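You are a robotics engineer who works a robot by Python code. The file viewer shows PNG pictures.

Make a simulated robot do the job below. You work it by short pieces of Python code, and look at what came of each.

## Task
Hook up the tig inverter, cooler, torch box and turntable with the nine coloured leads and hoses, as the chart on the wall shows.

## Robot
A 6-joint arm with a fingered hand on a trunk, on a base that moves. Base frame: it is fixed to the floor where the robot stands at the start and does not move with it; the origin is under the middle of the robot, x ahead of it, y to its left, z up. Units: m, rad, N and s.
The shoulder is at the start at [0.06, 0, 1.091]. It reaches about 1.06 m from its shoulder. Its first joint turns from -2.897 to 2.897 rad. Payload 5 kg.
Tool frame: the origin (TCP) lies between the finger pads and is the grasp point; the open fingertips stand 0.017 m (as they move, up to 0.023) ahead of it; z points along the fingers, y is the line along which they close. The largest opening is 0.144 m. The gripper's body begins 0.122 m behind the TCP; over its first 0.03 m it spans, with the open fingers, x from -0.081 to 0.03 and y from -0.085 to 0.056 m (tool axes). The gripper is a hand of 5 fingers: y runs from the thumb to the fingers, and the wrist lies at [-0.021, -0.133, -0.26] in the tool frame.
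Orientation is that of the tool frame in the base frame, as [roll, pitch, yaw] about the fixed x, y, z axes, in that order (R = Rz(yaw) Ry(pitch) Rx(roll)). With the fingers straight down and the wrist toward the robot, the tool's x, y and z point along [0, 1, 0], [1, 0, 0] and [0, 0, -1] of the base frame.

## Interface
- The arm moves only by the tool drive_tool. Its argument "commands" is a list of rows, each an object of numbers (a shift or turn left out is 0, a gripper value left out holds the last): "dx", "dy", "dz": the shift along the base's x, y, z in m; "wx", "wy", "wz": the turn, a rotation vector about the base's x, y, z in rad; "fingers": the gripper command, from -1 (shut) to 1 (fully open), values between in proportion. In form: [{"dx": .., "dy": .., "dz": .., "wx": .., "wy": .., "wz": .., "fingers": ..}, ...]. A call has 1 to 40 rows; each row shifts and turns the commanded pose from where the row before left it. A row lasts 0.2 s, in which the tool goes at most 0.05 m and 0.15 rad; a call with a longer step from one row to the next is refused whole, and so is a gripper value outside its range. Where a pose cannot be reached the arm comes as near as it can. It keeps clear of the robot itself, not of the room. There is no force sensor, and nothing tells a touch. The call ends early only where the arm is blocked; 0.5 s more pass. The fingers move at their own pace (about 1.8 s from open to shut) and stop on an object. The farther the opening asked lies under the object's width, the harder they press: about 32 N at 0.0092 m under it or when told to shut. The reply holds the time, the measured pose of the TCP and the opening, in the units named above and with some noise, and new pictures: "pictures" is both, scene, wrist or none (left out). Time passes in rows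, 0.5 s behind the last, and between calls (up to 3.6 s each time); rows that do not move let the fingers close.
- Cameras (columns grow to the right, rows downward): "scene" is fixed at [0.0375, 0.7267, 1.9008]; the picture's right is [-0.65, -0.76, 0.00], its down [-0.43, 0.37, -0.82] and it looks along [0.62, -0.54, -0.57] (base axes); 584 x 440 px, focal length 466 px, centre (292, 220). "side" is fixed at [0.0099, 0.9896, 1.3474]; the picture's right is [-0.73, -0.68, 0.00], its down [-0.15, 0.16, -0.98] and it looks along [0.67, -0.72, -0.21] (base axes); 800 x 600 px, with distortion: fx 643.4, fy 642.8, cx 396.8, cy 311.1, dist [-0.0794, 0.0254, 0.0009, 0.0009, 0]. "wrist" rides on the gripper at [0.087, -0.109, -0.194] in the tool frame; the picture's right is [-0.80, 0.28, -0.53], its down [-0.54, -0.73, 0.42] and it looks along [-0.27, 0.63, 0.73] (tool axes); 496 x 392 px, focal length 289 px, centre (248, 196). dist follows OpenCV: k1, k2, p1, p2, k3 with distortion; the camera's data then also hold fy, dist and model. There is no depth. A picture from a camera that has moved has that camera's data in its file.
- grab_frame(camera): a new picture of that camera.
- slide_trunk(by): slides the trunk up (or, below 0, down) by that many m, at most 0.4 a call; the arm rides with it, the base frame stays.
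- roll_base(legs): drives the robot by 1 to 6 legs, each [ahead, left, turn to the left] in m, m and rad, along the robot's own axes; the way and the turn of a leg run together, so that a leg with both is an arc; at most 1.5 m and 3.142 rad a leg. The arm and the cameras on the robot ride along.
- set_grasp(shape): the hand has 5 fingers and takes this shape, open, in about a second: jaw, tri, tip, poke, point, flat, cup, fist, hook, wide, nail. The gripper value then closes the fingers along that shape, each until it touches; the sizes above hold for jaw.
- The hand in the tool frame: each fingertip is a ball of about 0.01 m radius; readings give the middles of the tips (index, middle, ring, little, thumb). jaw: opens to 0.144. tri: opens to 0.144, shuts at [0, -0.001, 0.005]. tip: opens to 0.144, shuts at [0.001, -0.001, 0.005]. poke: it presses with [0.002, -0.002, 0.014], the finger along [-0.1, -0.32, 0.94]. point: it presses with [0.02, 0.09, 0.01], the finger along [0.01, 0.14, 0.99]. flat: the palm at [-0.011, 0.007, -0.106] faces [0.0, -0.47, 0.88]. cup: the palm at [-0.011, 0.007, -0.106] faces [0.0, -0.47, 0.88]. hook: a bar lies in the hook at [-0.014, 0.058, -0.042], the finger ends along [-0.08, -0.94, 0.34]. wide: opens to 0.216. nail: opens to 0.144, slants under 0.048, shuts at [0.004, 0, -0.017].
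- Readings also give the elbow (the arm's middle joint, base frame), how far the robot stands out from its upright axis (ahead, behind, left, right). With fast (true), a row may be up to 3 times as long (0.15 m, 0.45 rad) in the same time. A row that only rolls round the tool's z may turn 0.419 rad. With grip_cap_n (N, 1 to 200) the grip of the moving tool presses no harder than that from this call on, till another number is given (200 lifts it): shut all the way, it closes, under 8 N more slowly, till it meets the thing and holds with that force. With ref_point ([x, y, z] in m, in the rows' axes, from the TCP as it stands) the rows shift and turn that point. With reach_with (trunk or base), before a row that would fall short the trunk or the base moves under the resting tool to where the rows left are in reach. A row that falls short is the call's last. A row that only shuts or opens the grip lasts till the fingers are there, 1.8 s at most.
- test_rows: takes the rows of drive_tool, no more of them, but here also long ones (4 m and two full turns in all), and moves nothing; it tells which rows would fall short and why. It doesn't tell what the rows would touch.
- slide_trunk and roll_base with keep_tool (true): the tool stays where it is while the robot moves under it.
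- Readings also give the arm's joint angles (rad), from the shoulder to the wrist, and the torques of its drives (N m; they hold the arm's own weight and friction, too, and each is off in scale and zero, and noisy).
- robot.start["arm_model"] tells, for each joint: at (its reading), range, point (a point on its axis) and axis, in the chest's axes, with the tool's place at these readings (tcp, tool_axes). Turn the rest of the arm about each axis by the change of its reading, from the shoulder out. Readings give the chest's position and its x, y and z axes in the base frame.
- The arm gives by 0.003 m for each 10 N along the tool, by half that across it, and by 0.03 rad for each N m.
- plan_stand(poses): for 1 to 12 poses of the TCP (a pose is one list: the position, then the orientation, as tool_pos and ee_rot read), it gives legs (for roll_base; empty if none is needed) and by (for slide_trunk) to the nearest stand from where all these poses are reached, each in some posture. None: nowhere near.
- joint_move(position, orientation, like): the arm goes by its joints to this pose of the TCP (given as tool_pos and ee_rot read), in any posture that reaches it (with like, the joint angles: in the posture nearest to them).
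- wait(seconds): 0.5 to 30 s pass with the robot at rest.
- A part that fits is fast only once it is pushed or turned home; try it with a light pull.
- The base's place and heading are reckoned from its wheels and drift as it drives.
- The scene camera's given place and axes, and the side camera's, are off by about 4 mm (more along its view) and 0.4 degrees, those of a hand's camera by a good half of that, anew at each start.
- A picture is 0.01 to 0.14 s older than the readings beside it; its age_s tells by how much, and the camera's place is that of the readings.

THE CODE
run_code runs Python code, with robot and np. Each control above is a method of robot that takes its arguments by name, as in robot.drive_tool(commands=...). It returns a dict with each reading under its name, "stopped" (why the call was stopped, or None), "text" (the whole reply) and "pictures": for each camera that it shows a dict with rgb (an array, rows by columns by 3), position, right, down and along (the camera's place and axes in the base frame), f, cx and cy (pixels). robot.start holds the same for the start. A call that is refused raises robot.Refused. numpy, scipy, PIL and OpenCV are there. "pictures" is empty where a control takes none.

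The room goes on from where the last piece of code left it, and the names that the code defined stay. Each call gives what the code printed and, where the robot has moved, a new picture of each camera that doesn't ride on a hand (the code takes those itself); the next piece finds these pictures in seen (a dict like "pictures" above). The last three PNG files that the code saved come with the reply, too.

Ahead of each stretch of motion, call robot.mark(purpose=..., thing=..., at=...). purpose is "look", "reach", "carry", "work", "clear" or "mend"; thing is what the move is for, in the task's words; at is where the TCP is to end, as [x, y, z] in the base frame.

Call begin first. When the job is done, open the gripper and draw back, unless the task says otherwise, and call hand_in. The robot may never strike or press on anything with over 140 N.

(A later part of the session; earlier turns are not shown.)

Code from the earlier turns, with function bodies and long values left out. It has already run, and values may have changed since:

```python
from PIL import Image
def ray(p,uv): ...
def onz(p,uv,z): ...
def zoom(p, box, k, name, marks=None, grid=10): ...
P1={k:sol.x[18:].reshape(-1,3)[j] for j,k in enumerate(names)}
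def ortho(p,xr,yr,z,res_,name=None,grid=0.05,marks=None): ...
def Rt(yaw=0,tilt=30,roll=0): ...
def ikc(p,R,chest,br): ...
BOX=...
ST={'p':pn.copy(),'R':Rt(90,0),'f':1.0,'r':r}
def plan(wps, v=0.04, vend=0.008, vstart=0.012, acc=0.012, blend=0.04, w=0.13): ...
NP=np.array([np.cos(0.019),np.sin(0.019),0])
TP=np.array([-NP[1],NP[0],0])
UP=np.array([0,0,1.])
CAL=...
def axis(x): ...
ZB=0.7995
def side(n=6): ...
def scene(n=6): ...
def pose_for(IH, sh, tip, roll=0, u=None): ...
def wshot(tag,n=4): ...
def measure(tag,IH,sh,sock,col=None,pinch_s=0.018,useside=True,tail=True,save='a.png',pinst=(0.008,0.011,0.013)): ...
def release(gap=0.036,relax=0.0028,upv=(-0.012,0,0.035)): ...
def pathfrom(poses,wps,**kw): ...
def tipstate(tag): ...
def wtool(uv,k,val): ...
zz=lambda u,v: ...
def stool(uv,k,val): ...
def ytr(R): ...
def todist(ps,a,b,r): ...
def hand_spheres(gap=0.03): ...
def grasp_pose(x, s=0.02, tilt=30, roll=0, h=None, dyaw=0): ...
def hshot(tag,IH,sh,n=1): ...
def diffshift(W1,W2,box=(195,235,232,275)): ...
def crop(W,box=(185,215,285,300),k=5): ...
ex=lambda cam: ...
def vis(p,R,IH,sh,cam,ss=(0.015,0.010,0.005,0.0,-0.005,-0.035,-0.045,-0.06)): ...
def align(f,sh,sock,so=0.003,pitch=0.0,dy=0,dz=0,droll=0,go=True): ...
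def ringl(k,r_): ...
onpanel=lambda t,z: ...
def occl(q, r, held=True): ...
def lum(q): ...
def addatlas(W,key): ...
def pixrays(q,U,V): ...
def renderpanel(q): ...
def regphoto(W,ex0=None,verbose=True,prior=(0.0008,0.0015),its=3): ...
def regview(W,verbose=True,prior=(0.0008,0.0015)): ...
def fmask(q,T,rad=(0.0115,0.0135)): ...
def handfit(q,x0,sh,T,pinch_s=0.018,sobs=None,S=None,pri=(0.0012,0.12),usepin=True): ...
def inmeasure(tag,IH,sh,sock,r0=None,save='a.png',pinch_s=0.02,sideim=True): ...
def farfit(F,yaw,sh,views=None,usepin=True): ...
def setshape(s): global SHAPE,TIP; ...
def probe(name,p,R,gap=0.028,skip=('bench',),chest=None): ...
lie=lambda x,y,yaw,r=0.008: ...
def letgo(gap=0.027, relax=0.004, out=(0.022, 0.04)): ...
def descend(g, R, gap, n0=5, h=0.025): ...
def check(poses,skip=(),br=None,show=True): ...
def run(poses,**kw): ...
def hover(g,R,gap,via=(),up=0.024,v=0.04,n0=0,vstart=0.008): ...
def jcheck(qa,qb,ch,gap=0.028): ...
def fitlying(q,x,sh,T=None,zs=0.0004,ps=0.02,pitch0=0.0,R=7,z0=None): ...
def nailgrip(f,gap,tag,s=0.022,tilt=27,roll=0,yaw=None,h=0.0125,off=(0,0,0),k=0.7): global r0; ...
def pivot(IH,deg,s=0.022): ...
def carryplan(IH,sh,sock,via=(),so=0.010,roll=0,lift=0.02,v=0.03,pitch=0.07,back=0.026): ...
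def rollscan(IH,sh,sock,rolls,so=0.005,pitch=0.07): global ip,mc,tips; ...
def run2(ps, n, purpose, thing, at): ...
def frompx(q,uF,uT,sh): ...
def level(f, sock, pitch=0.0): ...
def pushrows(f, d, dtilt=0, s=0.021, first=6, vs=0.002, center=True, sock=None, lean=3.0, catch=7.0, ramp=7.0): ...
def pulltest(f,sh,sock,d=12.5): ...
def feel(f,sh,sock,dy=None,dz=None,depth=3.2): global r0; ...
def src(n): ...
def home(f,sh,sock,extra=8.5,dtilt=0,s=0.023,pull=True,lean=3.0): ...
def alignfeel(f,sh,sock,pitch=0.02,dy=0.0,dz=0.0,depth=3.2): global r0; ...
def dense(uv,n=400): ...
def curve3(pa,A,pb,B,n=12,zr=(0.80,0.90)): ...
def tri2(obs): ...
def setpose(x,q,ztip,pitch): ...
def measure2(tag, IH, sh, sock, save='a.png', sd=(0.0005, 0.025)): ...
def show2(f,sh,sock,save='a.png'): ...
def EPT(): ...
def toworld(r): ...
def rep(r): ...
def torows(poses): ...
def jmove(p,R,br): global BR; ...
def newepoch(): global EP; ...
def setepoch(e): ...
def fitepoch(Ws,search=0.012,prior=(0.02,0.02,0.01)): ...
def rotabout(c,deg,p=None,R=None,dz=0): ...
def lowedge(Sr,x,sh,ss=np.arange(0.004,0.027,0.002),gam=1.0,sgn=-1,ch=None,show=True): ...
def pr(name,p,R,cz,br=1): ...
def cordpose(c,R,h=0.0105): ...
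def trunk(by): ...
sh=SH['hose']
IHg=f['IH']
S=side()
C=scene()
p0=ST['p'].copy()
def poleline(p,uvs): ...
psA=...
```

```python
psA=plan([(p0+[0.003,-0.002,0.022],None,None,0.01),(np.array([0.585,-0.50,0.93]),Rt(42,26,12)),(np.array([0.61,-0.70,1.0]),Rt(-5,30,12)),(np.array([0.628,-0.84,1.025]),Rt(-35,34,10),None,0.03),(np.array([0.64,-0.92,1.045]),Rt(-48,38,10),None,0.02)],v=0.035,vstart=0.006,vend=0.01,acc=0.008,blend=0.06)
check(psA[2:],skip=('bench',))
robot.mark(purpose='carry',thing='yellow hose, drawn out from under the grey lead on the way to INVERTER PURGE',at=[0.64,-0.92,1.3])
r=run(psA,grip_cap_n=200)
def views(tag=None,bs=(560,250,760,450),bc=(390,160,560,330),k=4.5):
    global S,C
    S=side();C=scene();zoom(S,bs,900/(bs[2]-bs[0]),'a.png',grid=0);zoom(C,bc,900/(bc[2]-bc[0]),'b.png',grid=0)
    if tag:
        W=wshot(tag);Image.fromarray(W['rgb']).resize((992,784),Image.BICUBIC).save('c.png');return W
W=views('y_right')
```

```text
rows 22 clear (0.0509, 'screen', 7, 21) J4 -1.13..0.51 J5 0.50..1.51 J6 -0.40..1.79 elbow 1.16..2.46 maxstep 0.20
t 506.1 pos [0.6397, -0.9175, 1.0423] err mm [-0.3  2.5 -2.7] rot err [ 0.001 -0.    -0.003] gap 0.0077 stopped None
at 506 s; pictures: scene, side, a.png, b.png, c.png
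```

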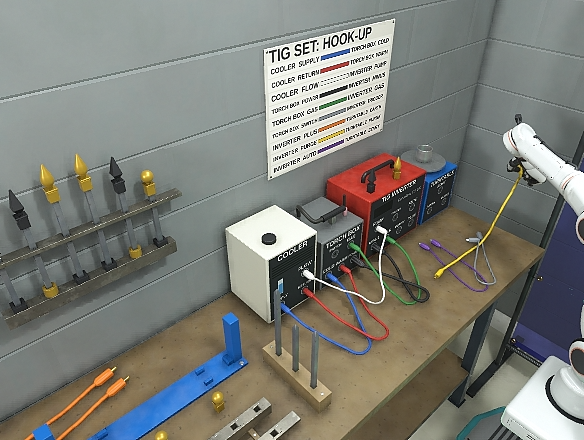

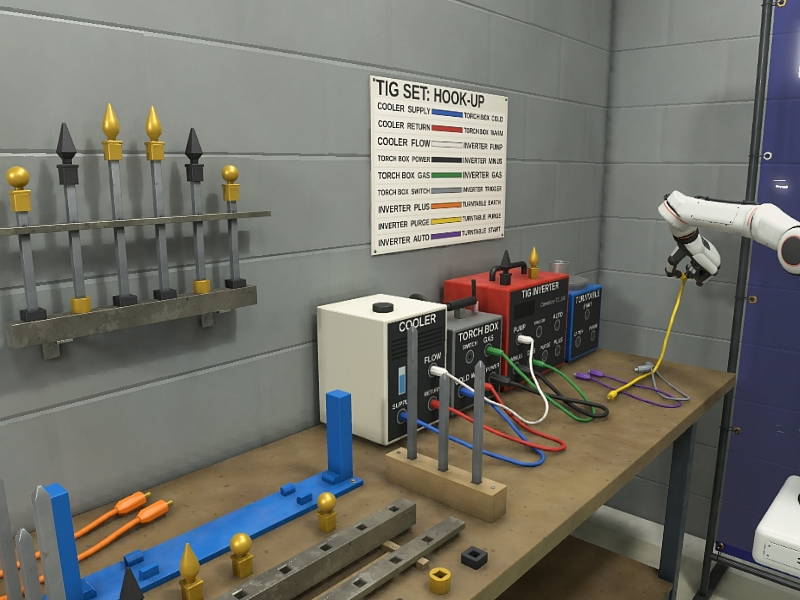

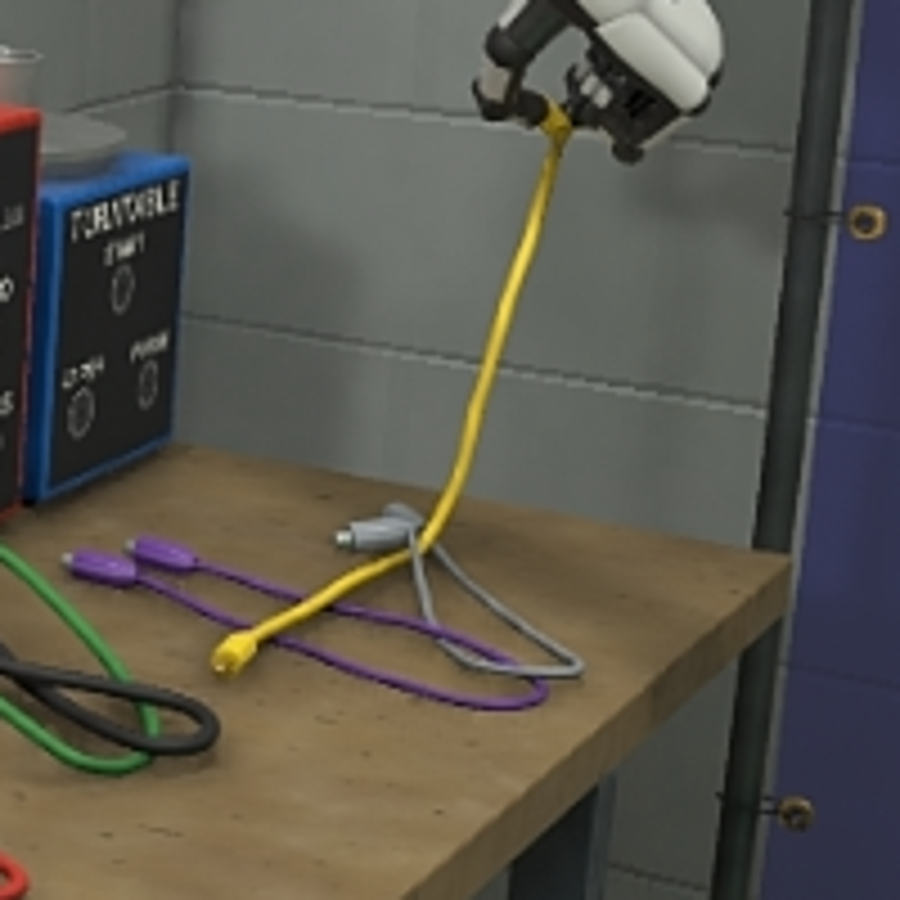

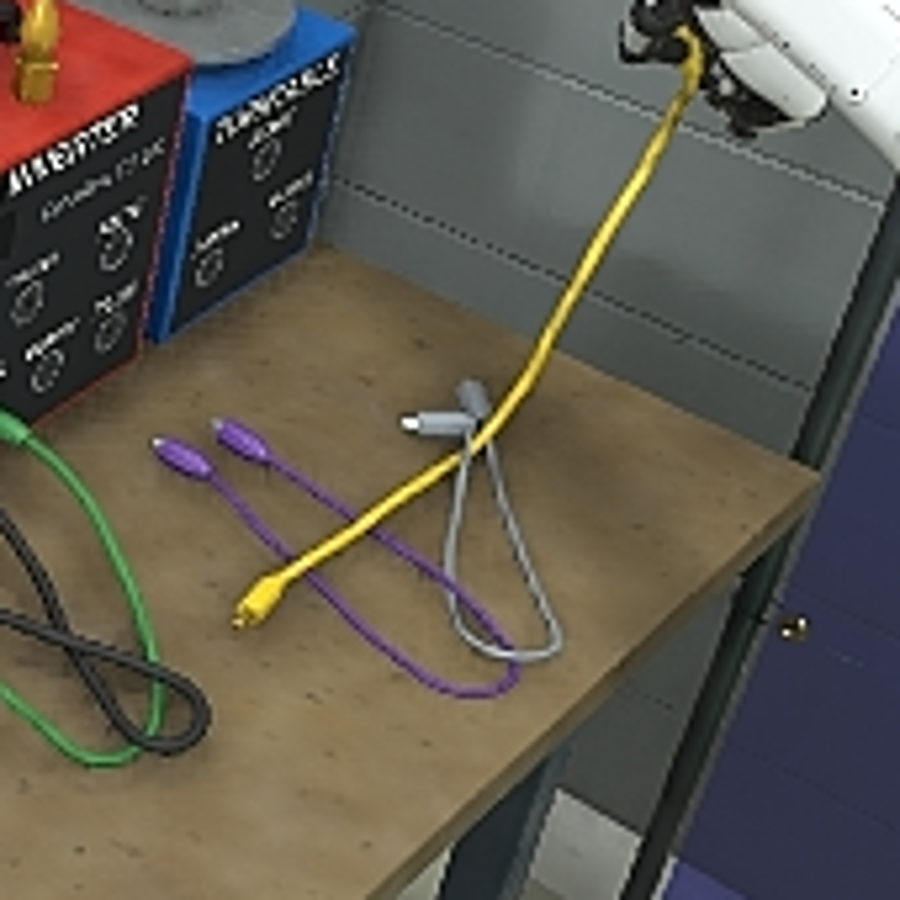

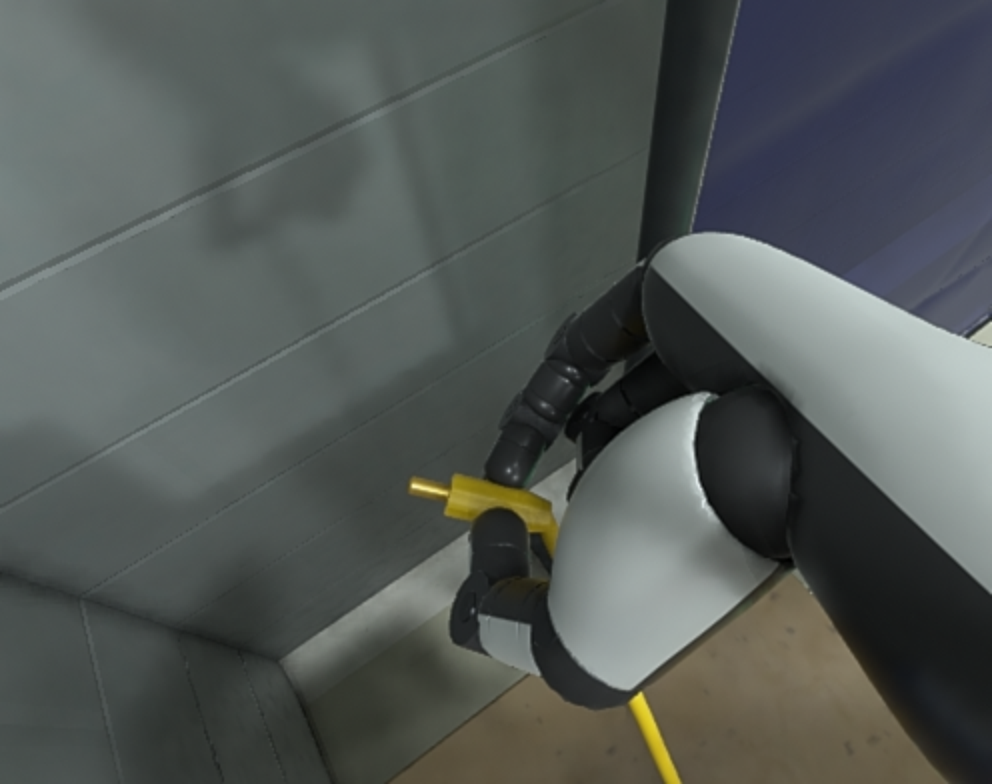

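```python
psB=plan([(np.array([0.64,-0.86,1.13]),Rt(-35,48,12)),(np.array([0.635,-0.745,1.205]),Rt(-10,58,15))],v=0.03,vstart=0.008,vend=0.008,acc=0.008,blend=0.06)
check(psB,skip=('bench',));r=run(psB)
r=trunk(0.13)
views(None,(560,170,760,450),(390,90,584,330))
```

```text
rows 11 clear (0.0535, 'screen', 7, 0) J4 -1.11..-0.55 J5 0.98..1.48 J6 1.54..1.83 elbow 1.19..1.57 maxstep 0.09
t 508.8 pos [0.6309, -0.7431, 1.2052] err mm [-4.1  1.9  0.2] rot err [ 0.004  0.002 -0.001] gap 0.0075 stopped None
t 511.1 pos [0.6319, -0.7433, 1.3342] err mm [-3.1  1.7 -0.8] rot err [ 0.004  0.002 -0.001] gap 0.0075 stopped None
chest [0.047, -0.4288, 1.0102] [0.531, -0.202, 0.0, 1.569, -0.55, 0.986, 1.531]
at 511 s; pictures: scene, side, a.png, b.png
```

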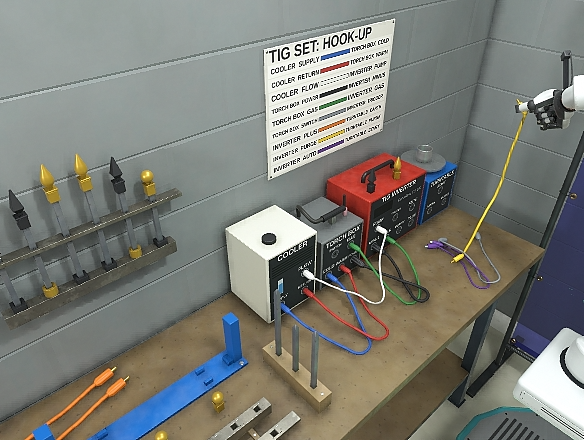

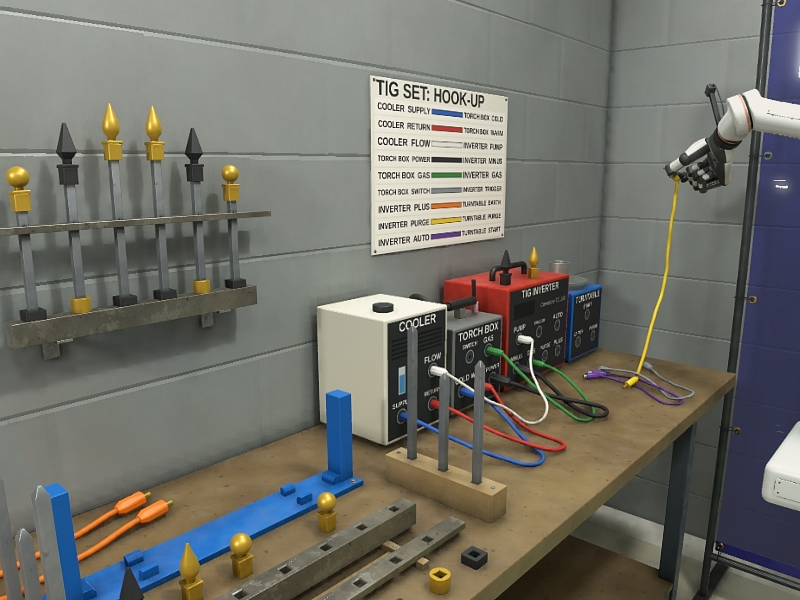

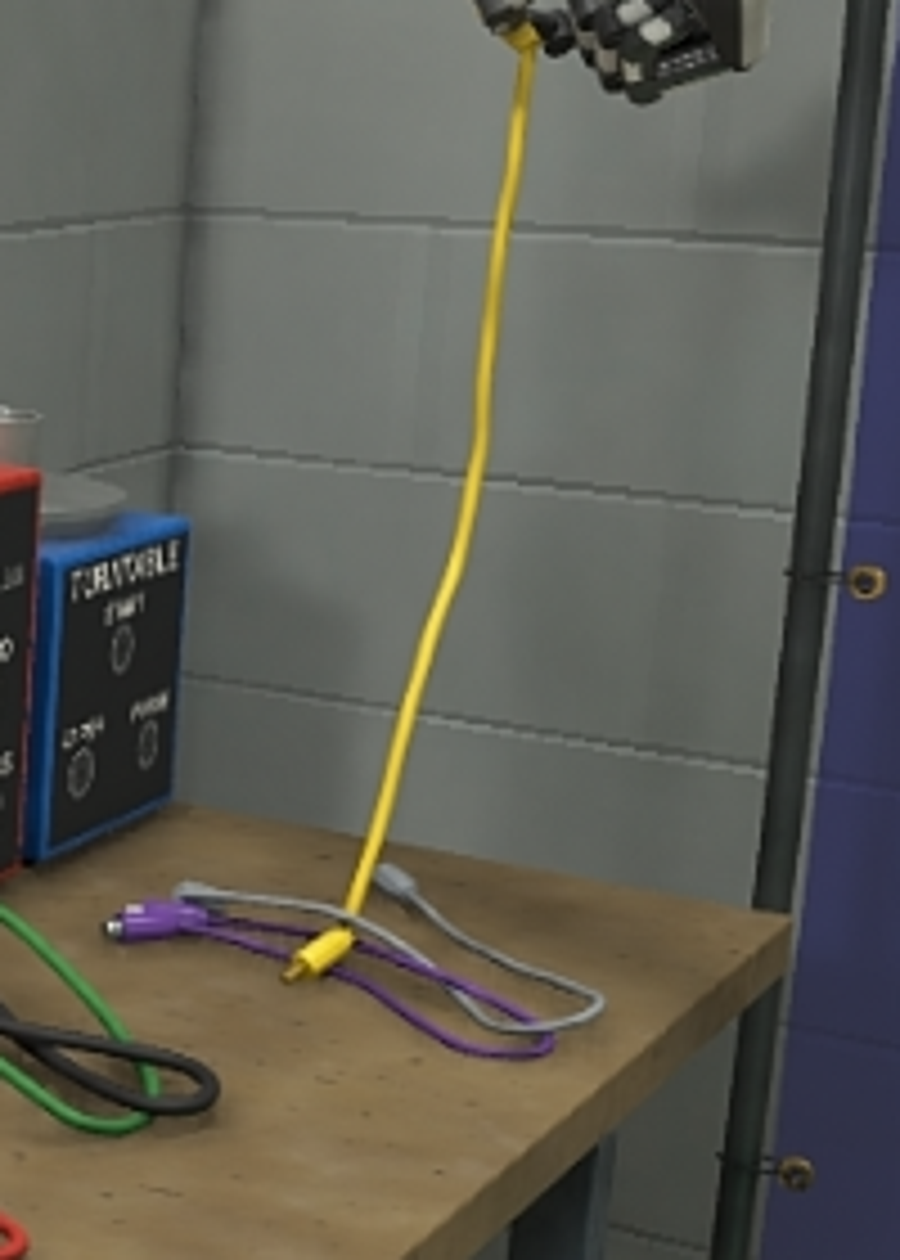

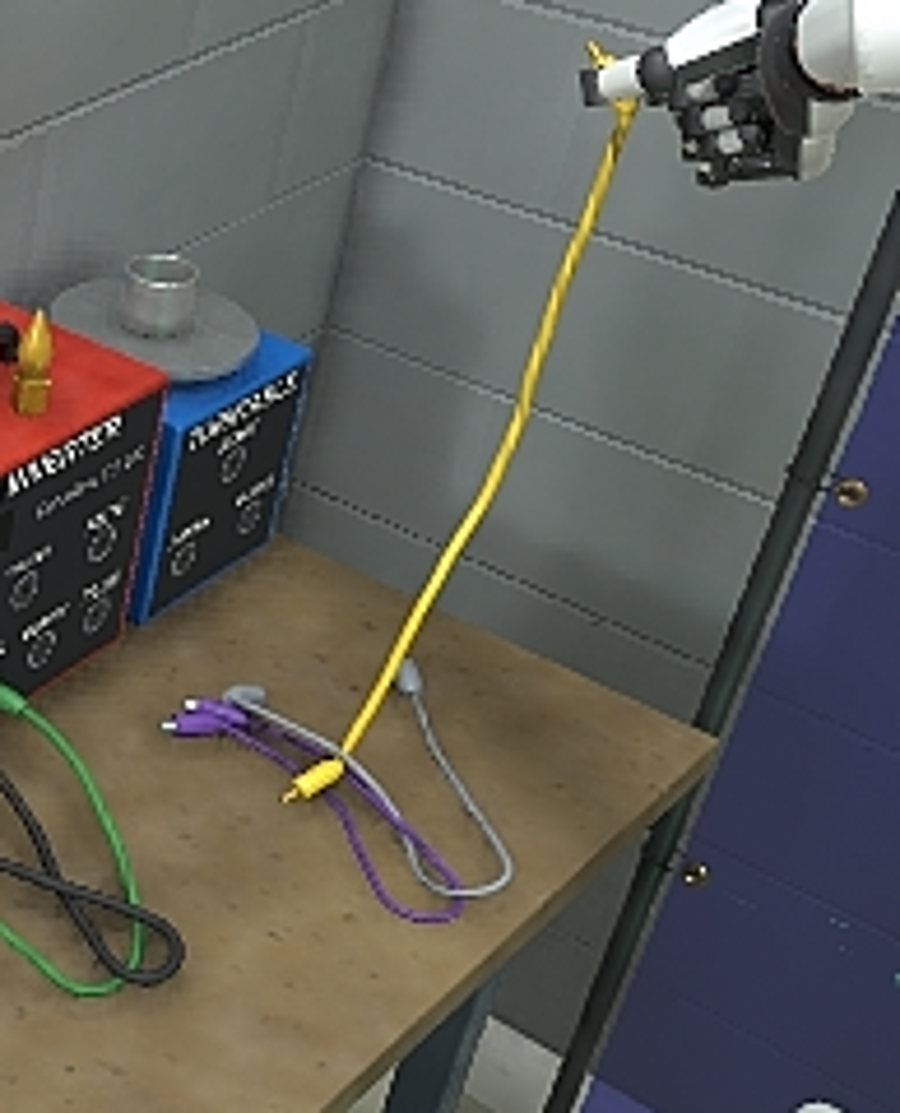

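```python
psC=plan([(np.array([0.625,-0.67,1.385]),Rt(-2,66,15))],v=0.02,vstart=0.008,vend=0.008,acc=0.008)
check(psC,skip=('bench',));r=run(psC)
r=trunk(0.075)
views(None,(560,130,760,450),(390,40,584,330))
```

```text
rows 6 clear (0.166, 'screen', 7, 0) J4 -0.55..-0.50 J5 0.91..0.97 J6 1.54..1.58 elbow 1.58..1.65 maxstep 0.03
t 513.7 pos [0.6219, -0.6679, 1.3854] err mm [-3.1  2.1  0.4] rot err [ 0.002 -0.002 -0.002] gap 0.0075 stopped None
t 515.3 pos [0.6217, -0.6672, 1.4608] err mm [-3.3  2.8  0.8] rot err [ 0.004 -0.002 -0.003] gap 0.0074 stopped None
chest [0.0479, -0.4271, 1.0848] [0.44, -0.353, 0.0, 1.653, -0.492, 0.915, 1.574]
at 517 s; pictures: scene, side, a.png, b.png
```

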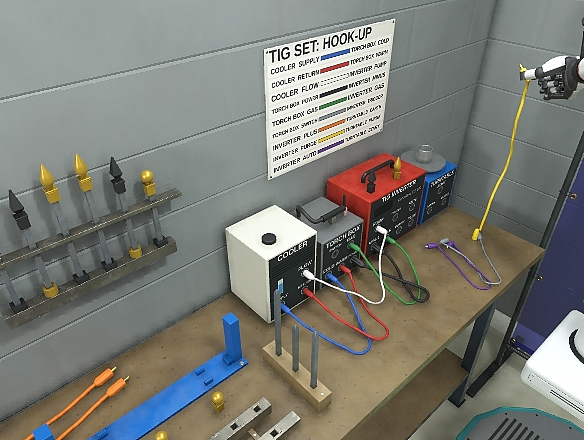

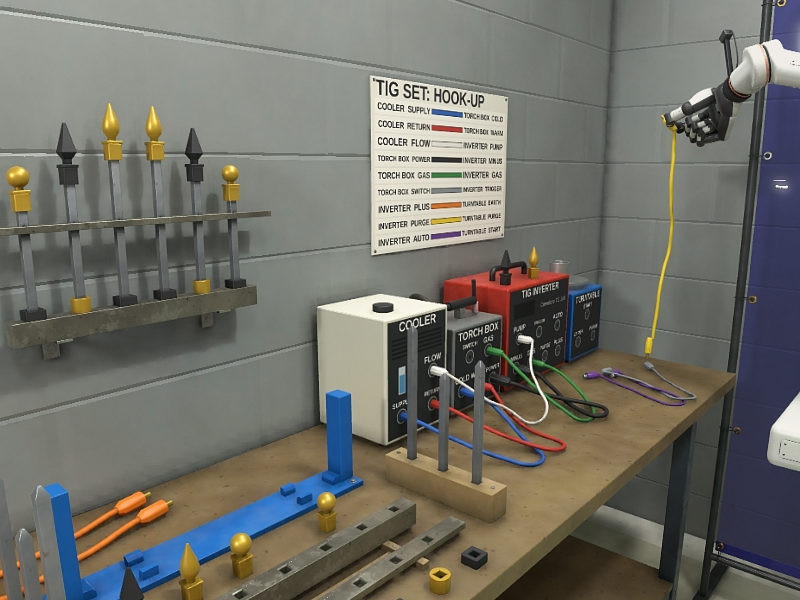

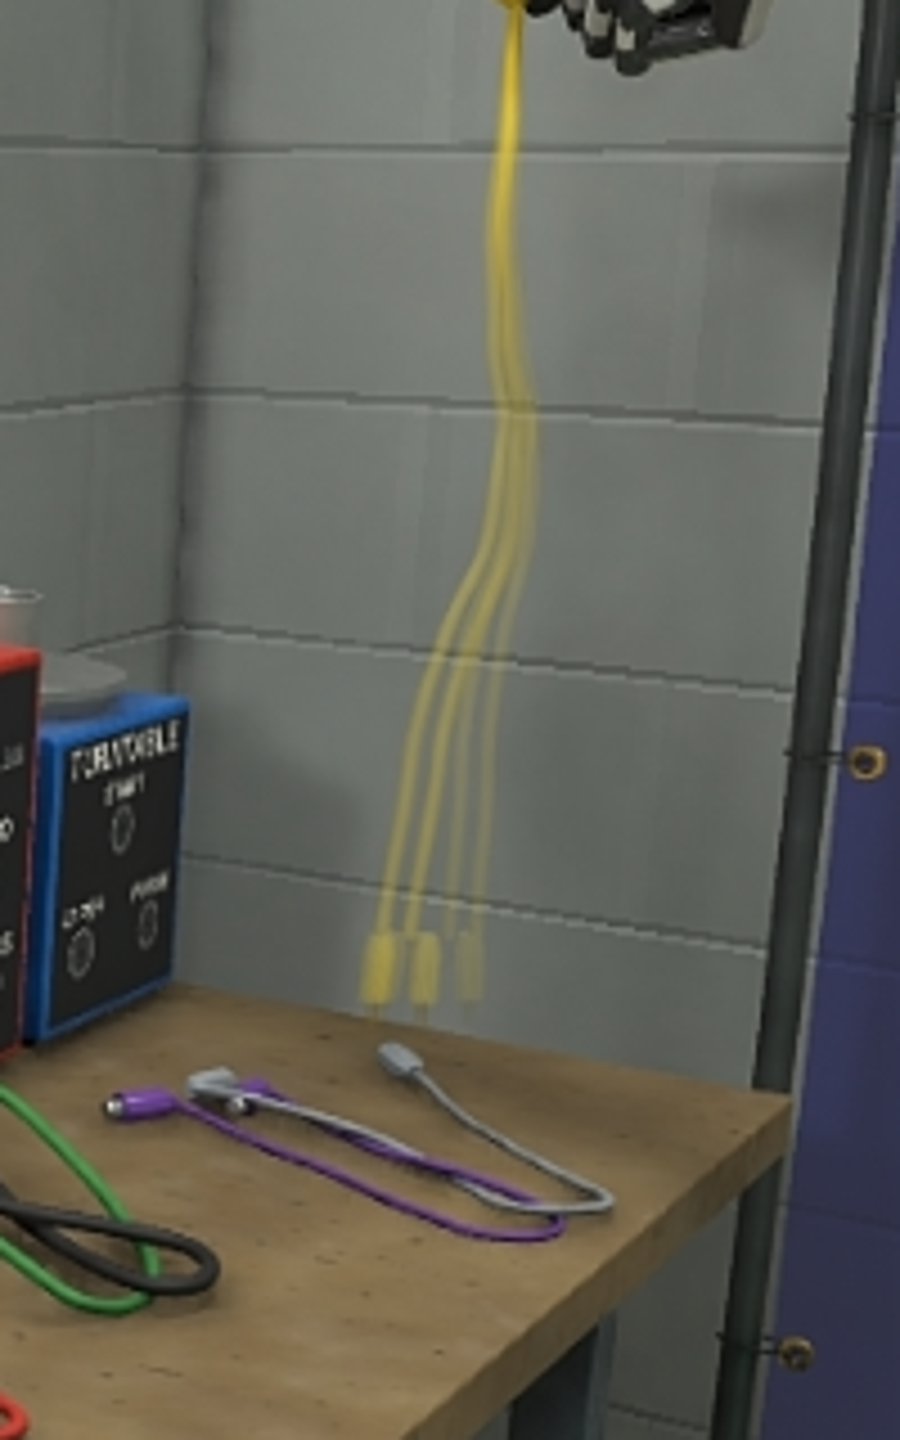

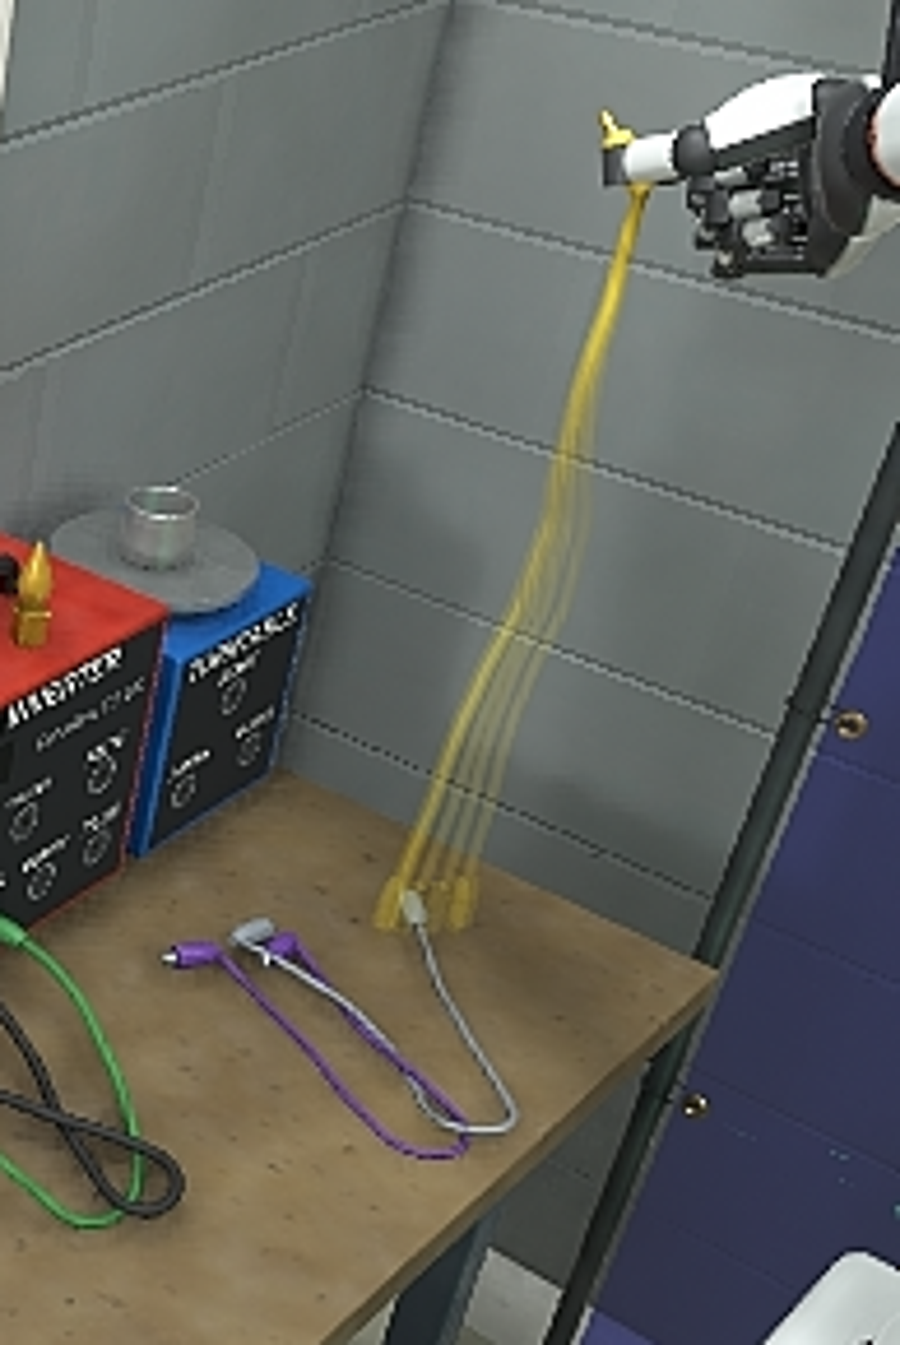

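```python
def smooth(wps,N,ramp=7):
    # the same path as plan, with a speed that rises and falls over one swing of the hanging lead
    ps=[(ST['p'].copy(),ST['R'].copy(),ST['f'])]+plan(wps,v=0.002,vstart=0.002,vend=0.002,blend=0.08,w=0.01)
    v=np.convolve(np.ones(N-ramp+1),np.ones(ramp));s=np.cumsum(v)/v.sum()*(len(ps)-1);out=[]
    for a in s:
        i=min(int(a),len(ps)-2);t=a-i;out.append((ps[i][0]*(1-t)+ps[i+1][0]*t,ps[i+round(t)][1],ps[i][2]))
    return out
def ypix(p,box,col):
    a=p['f32'][box[1]:box[3],box[0]:box[2]];m=(a[...,0]>150)&(a[...,1]>130)&(a[...,2]<80);ys,xs=np.nonzero(m);k=ys>ys.max()-10;return xs[k].mean()+box[0],ys.max()+box[1]
for i in range(6):
    S1=side(1);print(np.round(ypix(S1,(610,300,700,380),0),1))
psD=smooth([(np.array([0.555,-0.50,1.46]),Rt(12,66,15)),(np.array([0.535,-0.075,1.455]),Rt(45,62,15))],22)
check(psD,skip=('bench',));print(robot.test_rows(commands=torows(psD))['text'],max(np.linalg.norm(psD[i+1][0]-psD[i][0]) for i in range(21)))
ch=np.array(ST['r']['chest position']);print([float(round(ikc(p_,R_,ch,1)[1],2)) for p_,R_,_ in psD])
```

```text
[649.3 353. ]
[649.1 353. ]
[653.7 352. ]
[657.6 352. ]
[660.5 352. ]
[658.7 353. ]
rows 22 clear (0.2263, 'screen', 7, 0) J4 -1.10..-0.49 J5 0.91..1.33 J6 1.54..1.96 elbow 1.58..1.84 maxstep 0.13
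would fall short: row 8, 9, 10, 11, 12, 13, 14, 15, 16, 17, 18, 19, 20, 21, 22 (row 8: the arm would meet the robot's body; short by 0.023 m and 0.035 rad; another posture of the arm reaches the last pose; with reach_with the robot looks for a place from which the rows are in reach)
fingertips at the last pose, as now bent (base frame): [[0.534, -0.089, 1.464], [0.479, -0.13, 1.484], [0.46, -0.138, 1.469], [0.447, -0.144, 1.459], [0.511, -0.071, 1.469]] 0.03808421683352306
[-0.35, -0.37, -0.41, -0.44, -0.49, -0.55, -0.6, -0.64, -0.65, -0.66, -0.65, -0.62, -0.6, -0.56, -0.52, -0.47, -0.42, -0.38, -0.35, -0.33, -0.31, -0.3]
at 522 s; pictures: scene, side
```

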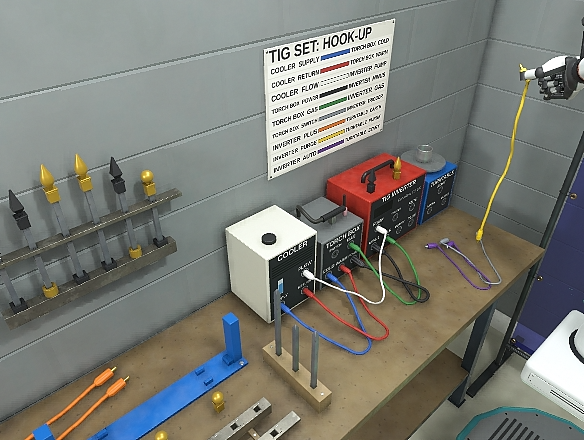

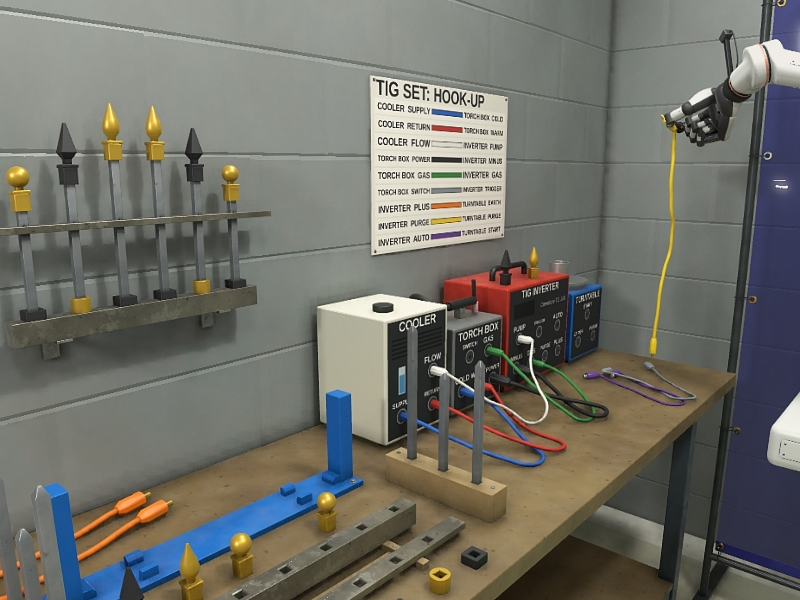

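```python
def trial(tl,yw,ro):
    A=smooth([(np.array([0.59,-0.47,1.455]),Rt(yw[0],tl[0],ro)),(np.array([0.54,-0.075,1.45]),Rt(yw[1],tl[1],ro))],22)
    B=pathfrom(A,[(np.array([0.535,-0.08,1.40]),Rt(yw[1],tl[1],ro)),(np.array([0.47,-0.17,1.33]),Rt(yw[2],tl[2],ro)),(np.array([0.51,-0.36,1.25]),Rt(yw[3],tl[3],ro)),(np.array([0.59,-0.48,1.12]),Rt(0,28,ro))],v=0.04)
    print(tl,yw,ro,len(B));check(B,skip=('bench',));print(robot.test_rows(commands=torows(B[1::2]))['text'][:150],min(float(round(ikc(p_,R_,ch,1)[1],2)) for p_,R_,_ in B))
trial((48,45,35,28),(0,20,10,0),18)
trial((45,45,30,25),(-10,0,-10,-15),20)
trial((42,45,30,25),(0,30,20,0),25)
```

```text
(48, 45, 35, 28) (0, 20, 10, 0) 18 39
rows 39 clear (0.227, 'screen', 7, 0) J4 -1.46..-0.50 J5 0.93..2.12 J6 1.54..1.86 elbow 1.03..2.12 maxstep 0.15
every row is in reach
fingertips at the last pose, as now bent (base frame): [[0.578, -0.483, 1.141], [0.531, -0.485, 1.195], [0.506, -0.481, 1.193],  -0.43
(45, 45, 30, 25) (-10, 0, -10, -15) 20 39
rows 39 clear (0.2274, 'screen', 7, 0) J4 -1.99..-0.51 J5 0.94..2.70 J6 1.47..1.90 elbow 0.70..2.12 maxstep 0.19
every row is in reach
fingertips at the last pose, as now bent (base frame): [[0.578, -0.483, 1.141], [0.531, -0.486, 1.195], [0.506, -0.482, 1.193],  -0.36
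(42, 45, 30, 25) (0, 30, 20, 0) 25 39
rows 39 clear (0.2267, 'screen', 7, 0) J4 -1.11..-0.50 J5 0.94..1.91 J6 1.36..1.78 elbow 1.13..2.11 maxstep 0.17
every row is in reach
fingertips at the last pose, as now bent (base frame): [[0.578, -0.484, 1.139], [0.532, -0.493, 1.193], [0.506, -0.489, 1.191],  -0.43
at 523 s; pictures: scene, side
```

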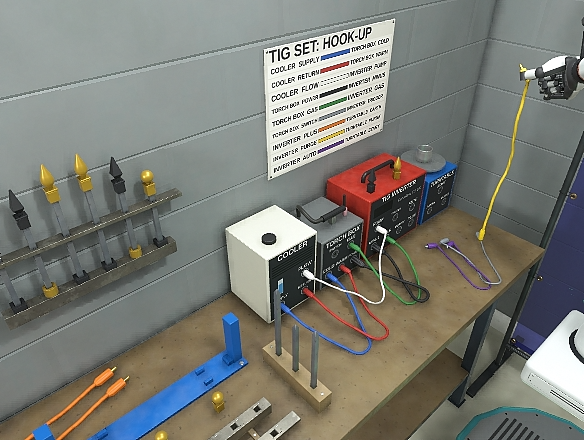

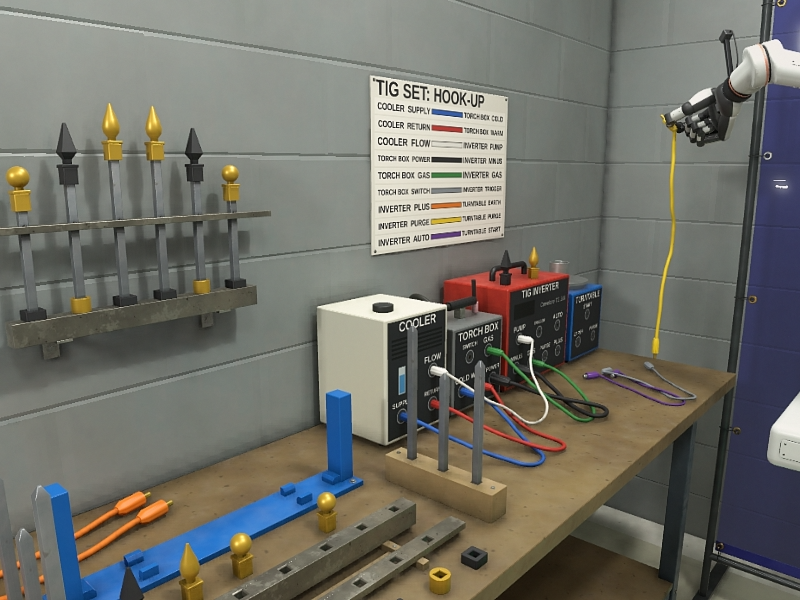

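```python
psD=smooth([(np.array([0.60,-0.47,1.455]),Rt(0,44,22)),(np.array([0.555,-0.065,1.44]),Rt(28,45,22))],22)
check(psD,skip=('bench',))
robot.mark(purpose='carry',thing='yellow hose, its loose plug laid on the front strip',at=[0.48,-0.17,1.33])
r=run(psD)
def ynose(bs,bc):
    S1=side(1);C1=scene(1);a=ypix(S1,bs,0);b=ypix(C1,bc,0);return tri2([(S1,a),(C1,b)])
for i in range(3):print(ynose((520,380,620,480),(350,300,440,380)))
```

```text
rows 22 clear (0.227, 'screen', 7, 0) J4 -1.19..-0.50 J5 0.93..1.89 J6 1.42..1.68 elbow 1.11..1.64 maxstep 0.16
t 528.4 pos [0.5518, -0.0649, 1.4405] err mm [-3.2  0.1  0.5] rot err [-0.001 -0.004 -0.003] gap 0.0071 stopped None
(array([ 0.5261, -0.0646,  0.8677]), [1.63, 1.1])
(array([ 0.5211, -0.0578,  0.8718]), [0.48, 0.33])
(array([ 0.5223, -0.0576,  0.8713]), [0.84, 0.57])
at 529 s; pictures: scene, side
```

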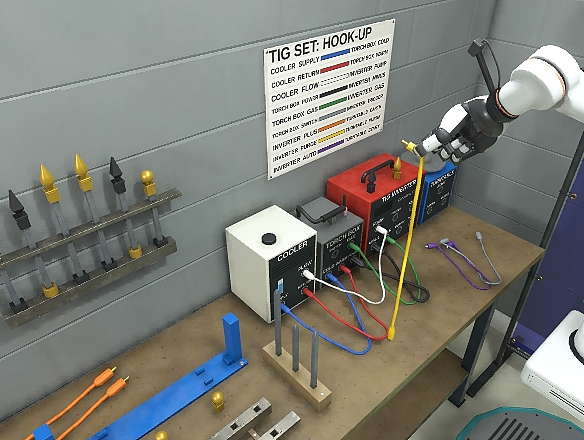

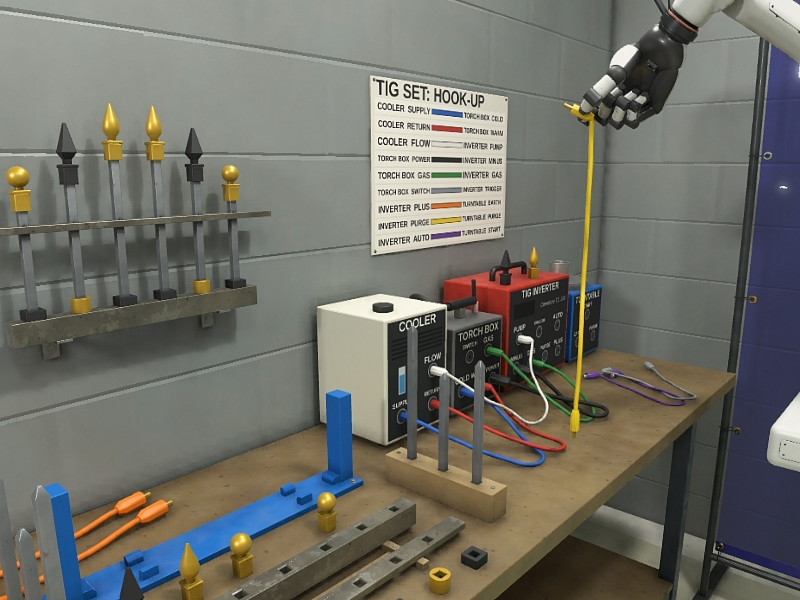

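```python
psE=plan([(np.array([0.565,-0.088,1.392]),Rt(26,42,22)),(np.array([0.535,-0.13,1.372]),Rt(24,38,22)),(np.array([0.495,-0.195,1.325]),Rt(20,32,22))],v=0.016,vstart=0.004,vend=0.008,acc=0.004,blend=0.02)
check(psE,skip=('bench',));r=run(psE)
S=side(2);C=scene(2);zoom(S,(500,380,660,500),6,'a.png',grid=0);ortho(C,(0.42,0.70),(-0.40,0.05),ZB+0.008,0.0005,'b.png',grid=0.05)
```

```text
rows 15 clear (0.4104, 'finB', 3, 12) J4 -1.18..-1.05 J5 1.79..1.87 J6 1.65..1.73 elbow 1.13..1.65 maxstep 0.05
t 532.6 pos [0.4908, -0.1933, 1.3249] err mm [-4.2  1.7 -0.1] rot err [ 0.001 -0.003  0.001] gap 0.0071 stopped None
at 533 s; pictures: scene, side, a.png, b.png
```

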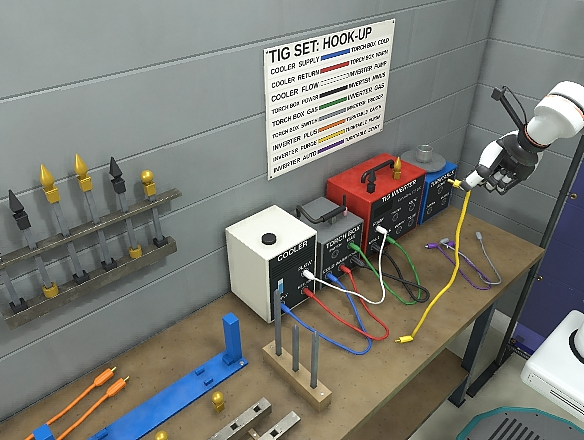

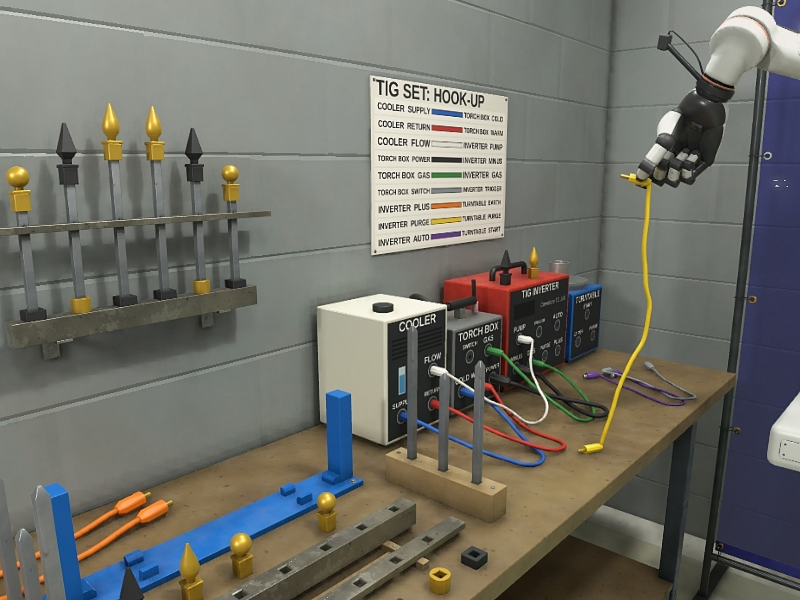

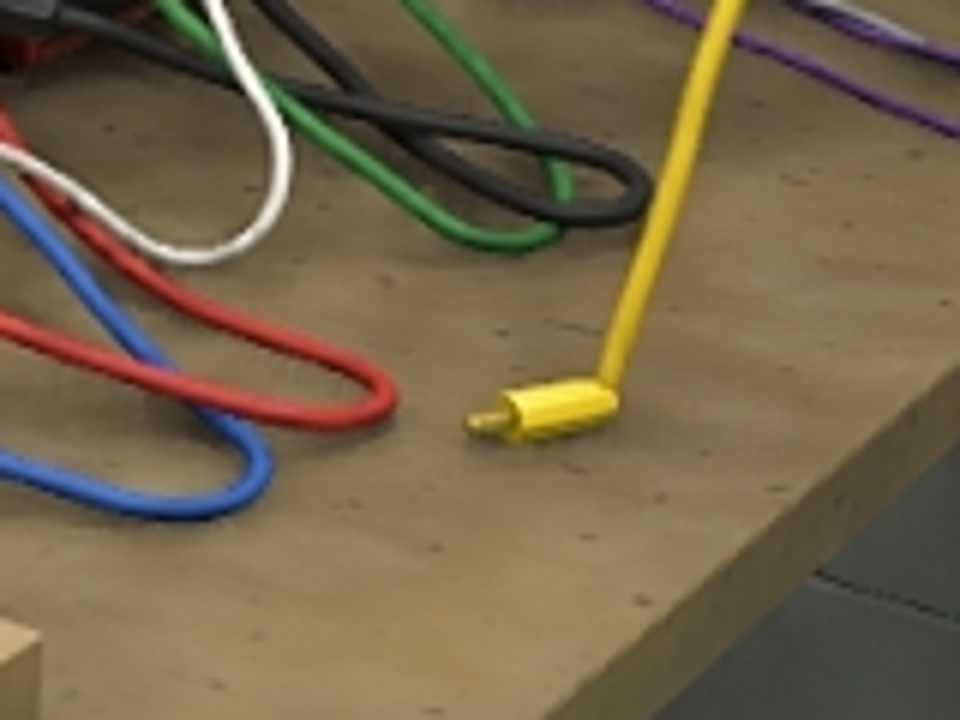

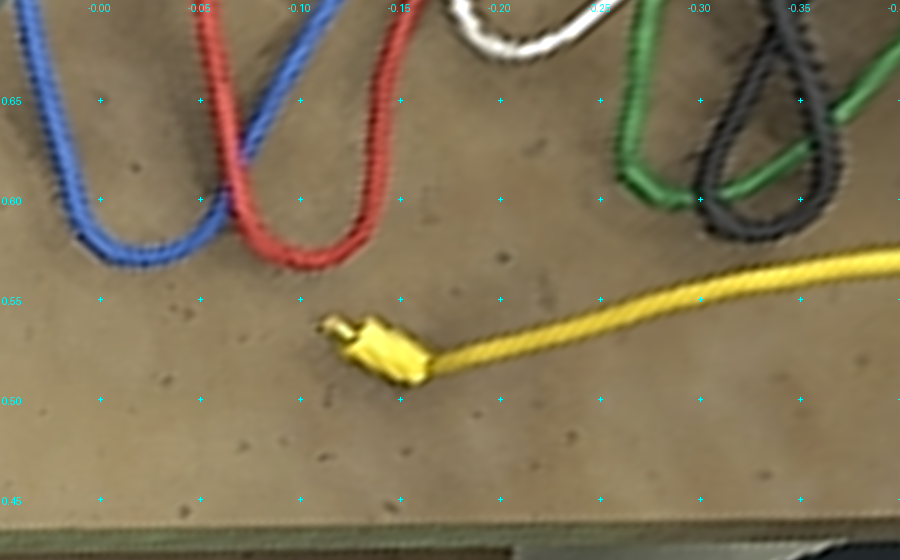

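```python
IH=pivot(IHg,2,0.0225)
rollscan(IH,sh,'IPURGE',(15,20,25,30,35),so=0.008)
```

```text
15 [-2.  25.2 15. ] side [  0.2  -4.4 -10.1 -10.2   8.4  13.8] scene [ 0.5 -3.3]
rows 1 clear (0.0054, 'inv', 63, 0) J4 -0.93..-0.93 J5 0.74..0.74 J6 2.16..2.16 elbow 1.57..1.57 maxstep 0.00
20 [-1.7 25.  20. ] side [ 1.6 -2.4 -6.3 -7.1  8.4 13.8] scene [ 2.4 -2.4]
rows 1 clear (0.0062, 'inv', 10, 0) J4 -0.77..-0.77 J5 0.69..0.69 J6 2.04..2.04 elbow 1.57..1.57 maxstep 0.00
25 [-1.4 24.7 24.9] side [ 4.   0.6 -2.4 -4.   8.6 13.8] scene [ 2.6 -2.2]
rows 1 clear (0.0063, 'inv', 8, 0) J4 -0.59..-0.59 J5 0.66..0.66 J6 1.89..1.89 elbow 1.56..1.56 maxstep 0.00
30 [-1.2 24.5 29.9] side [ 6.9  3.9  1.1 -1.4  8.7 13.8] scene [ 2.7 -2. ]
rows 1 clear (0.0063, 'inv', 8, 0) J4 -0.41..-0.41 J5 0.64..0.64 J6 1.73..1.73 elbow 1.55..1.55 maxstep 0.00
35 [-0.9 24.3 34.8] side [10.1  7.5  3.9  0.5  8.9 13.8] scene [ 2.4 -2.3]
rows 1 clear (0.0064, 'inv', 8, 0) J4 -0.23..-0.23 J5 0.65..0.65 J6 1.56..1.56 elbow 1.54..1.54 maxstep 0.00
at 533 s; pictures: none, as the robot has not moved
```

```python
sock='IPURGE';u=axis(np.r_[0,0,0,CAL['ang'],0.05]);pS,RS=pose_for(IH,sh,P1[sock]-NP*0.011,roll=28,u=u)
ps=plan([(np.array([0.535,-0.37,1.25]),Rt(8,26,25)),(np.array([0.60,-0.51,1.125]),RS),(np.array([0.69,-0.55,0.99]),RS),(pS-NP*0.03+UP*0.008-TP*0.008,RS,None,0.025),(pS-NP*0.009,RS,None,0.01),(pS,RS,None,0.006)],v=0.035,vstart=0.008,vend=0.003,acc=0.008,blend=0.05)
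check(ps);print(len(ps))
robot.mark(purpose='carry',thing='yellow hose plug to INVERTER PURGE',at=[round(float(v),3) for v in pS])
r=run(ps)
f=measure('so_IPURGE',IH,sh,sock,col='yellow',pinch_s=0.0225)
C=scene();ortho(C,(0.42,0.88),(-0.80,-0.05),ZB+0.008,0.0008,'b.png',grid=0.05)
```

```text
rows 29 clear (0.0301, 'inv', 63, 28) J4 -1.03..-0.41 J5 0.59..1.83 J6 1.39..1.82 elbow 1.66..1.99 maxstep 0.10
29
t 540.1 pos [0.7972, -0.5015, 0.8445] err mm [-4.2  2.1  0.1] rot err [-0.001  0.003  0.002] gap 0.0063 stopped None
reg ['IGAS', 'IPURGE', 'TRIGGER', 'AUTO'] ex [-1.   0.1  0.3  0.8 -0.3  0.2] px 0.1
photo reg n 13389 ex [-1.1  0.1  0.5  0.1 -0.7  0.4] corr 0.973
wrist only [-14.1   4.   -2.6] [ 0.9 -1.6] [0.12] 74.3
with side  [-13.8   4.1  -3.7] [ 1. -0.] [0.1] 77.2 [0.36, -0.26, -0.18, -0.28, -1.08]
tool tilt 20.5 fingers [[0.0054, 0.0122, -0.0164], [0.0029, -0.0171, -0.0174]] arm err [-3.9  0.9  0.5]
at 540 s; pictures: scene, side, a.png, b.png
```

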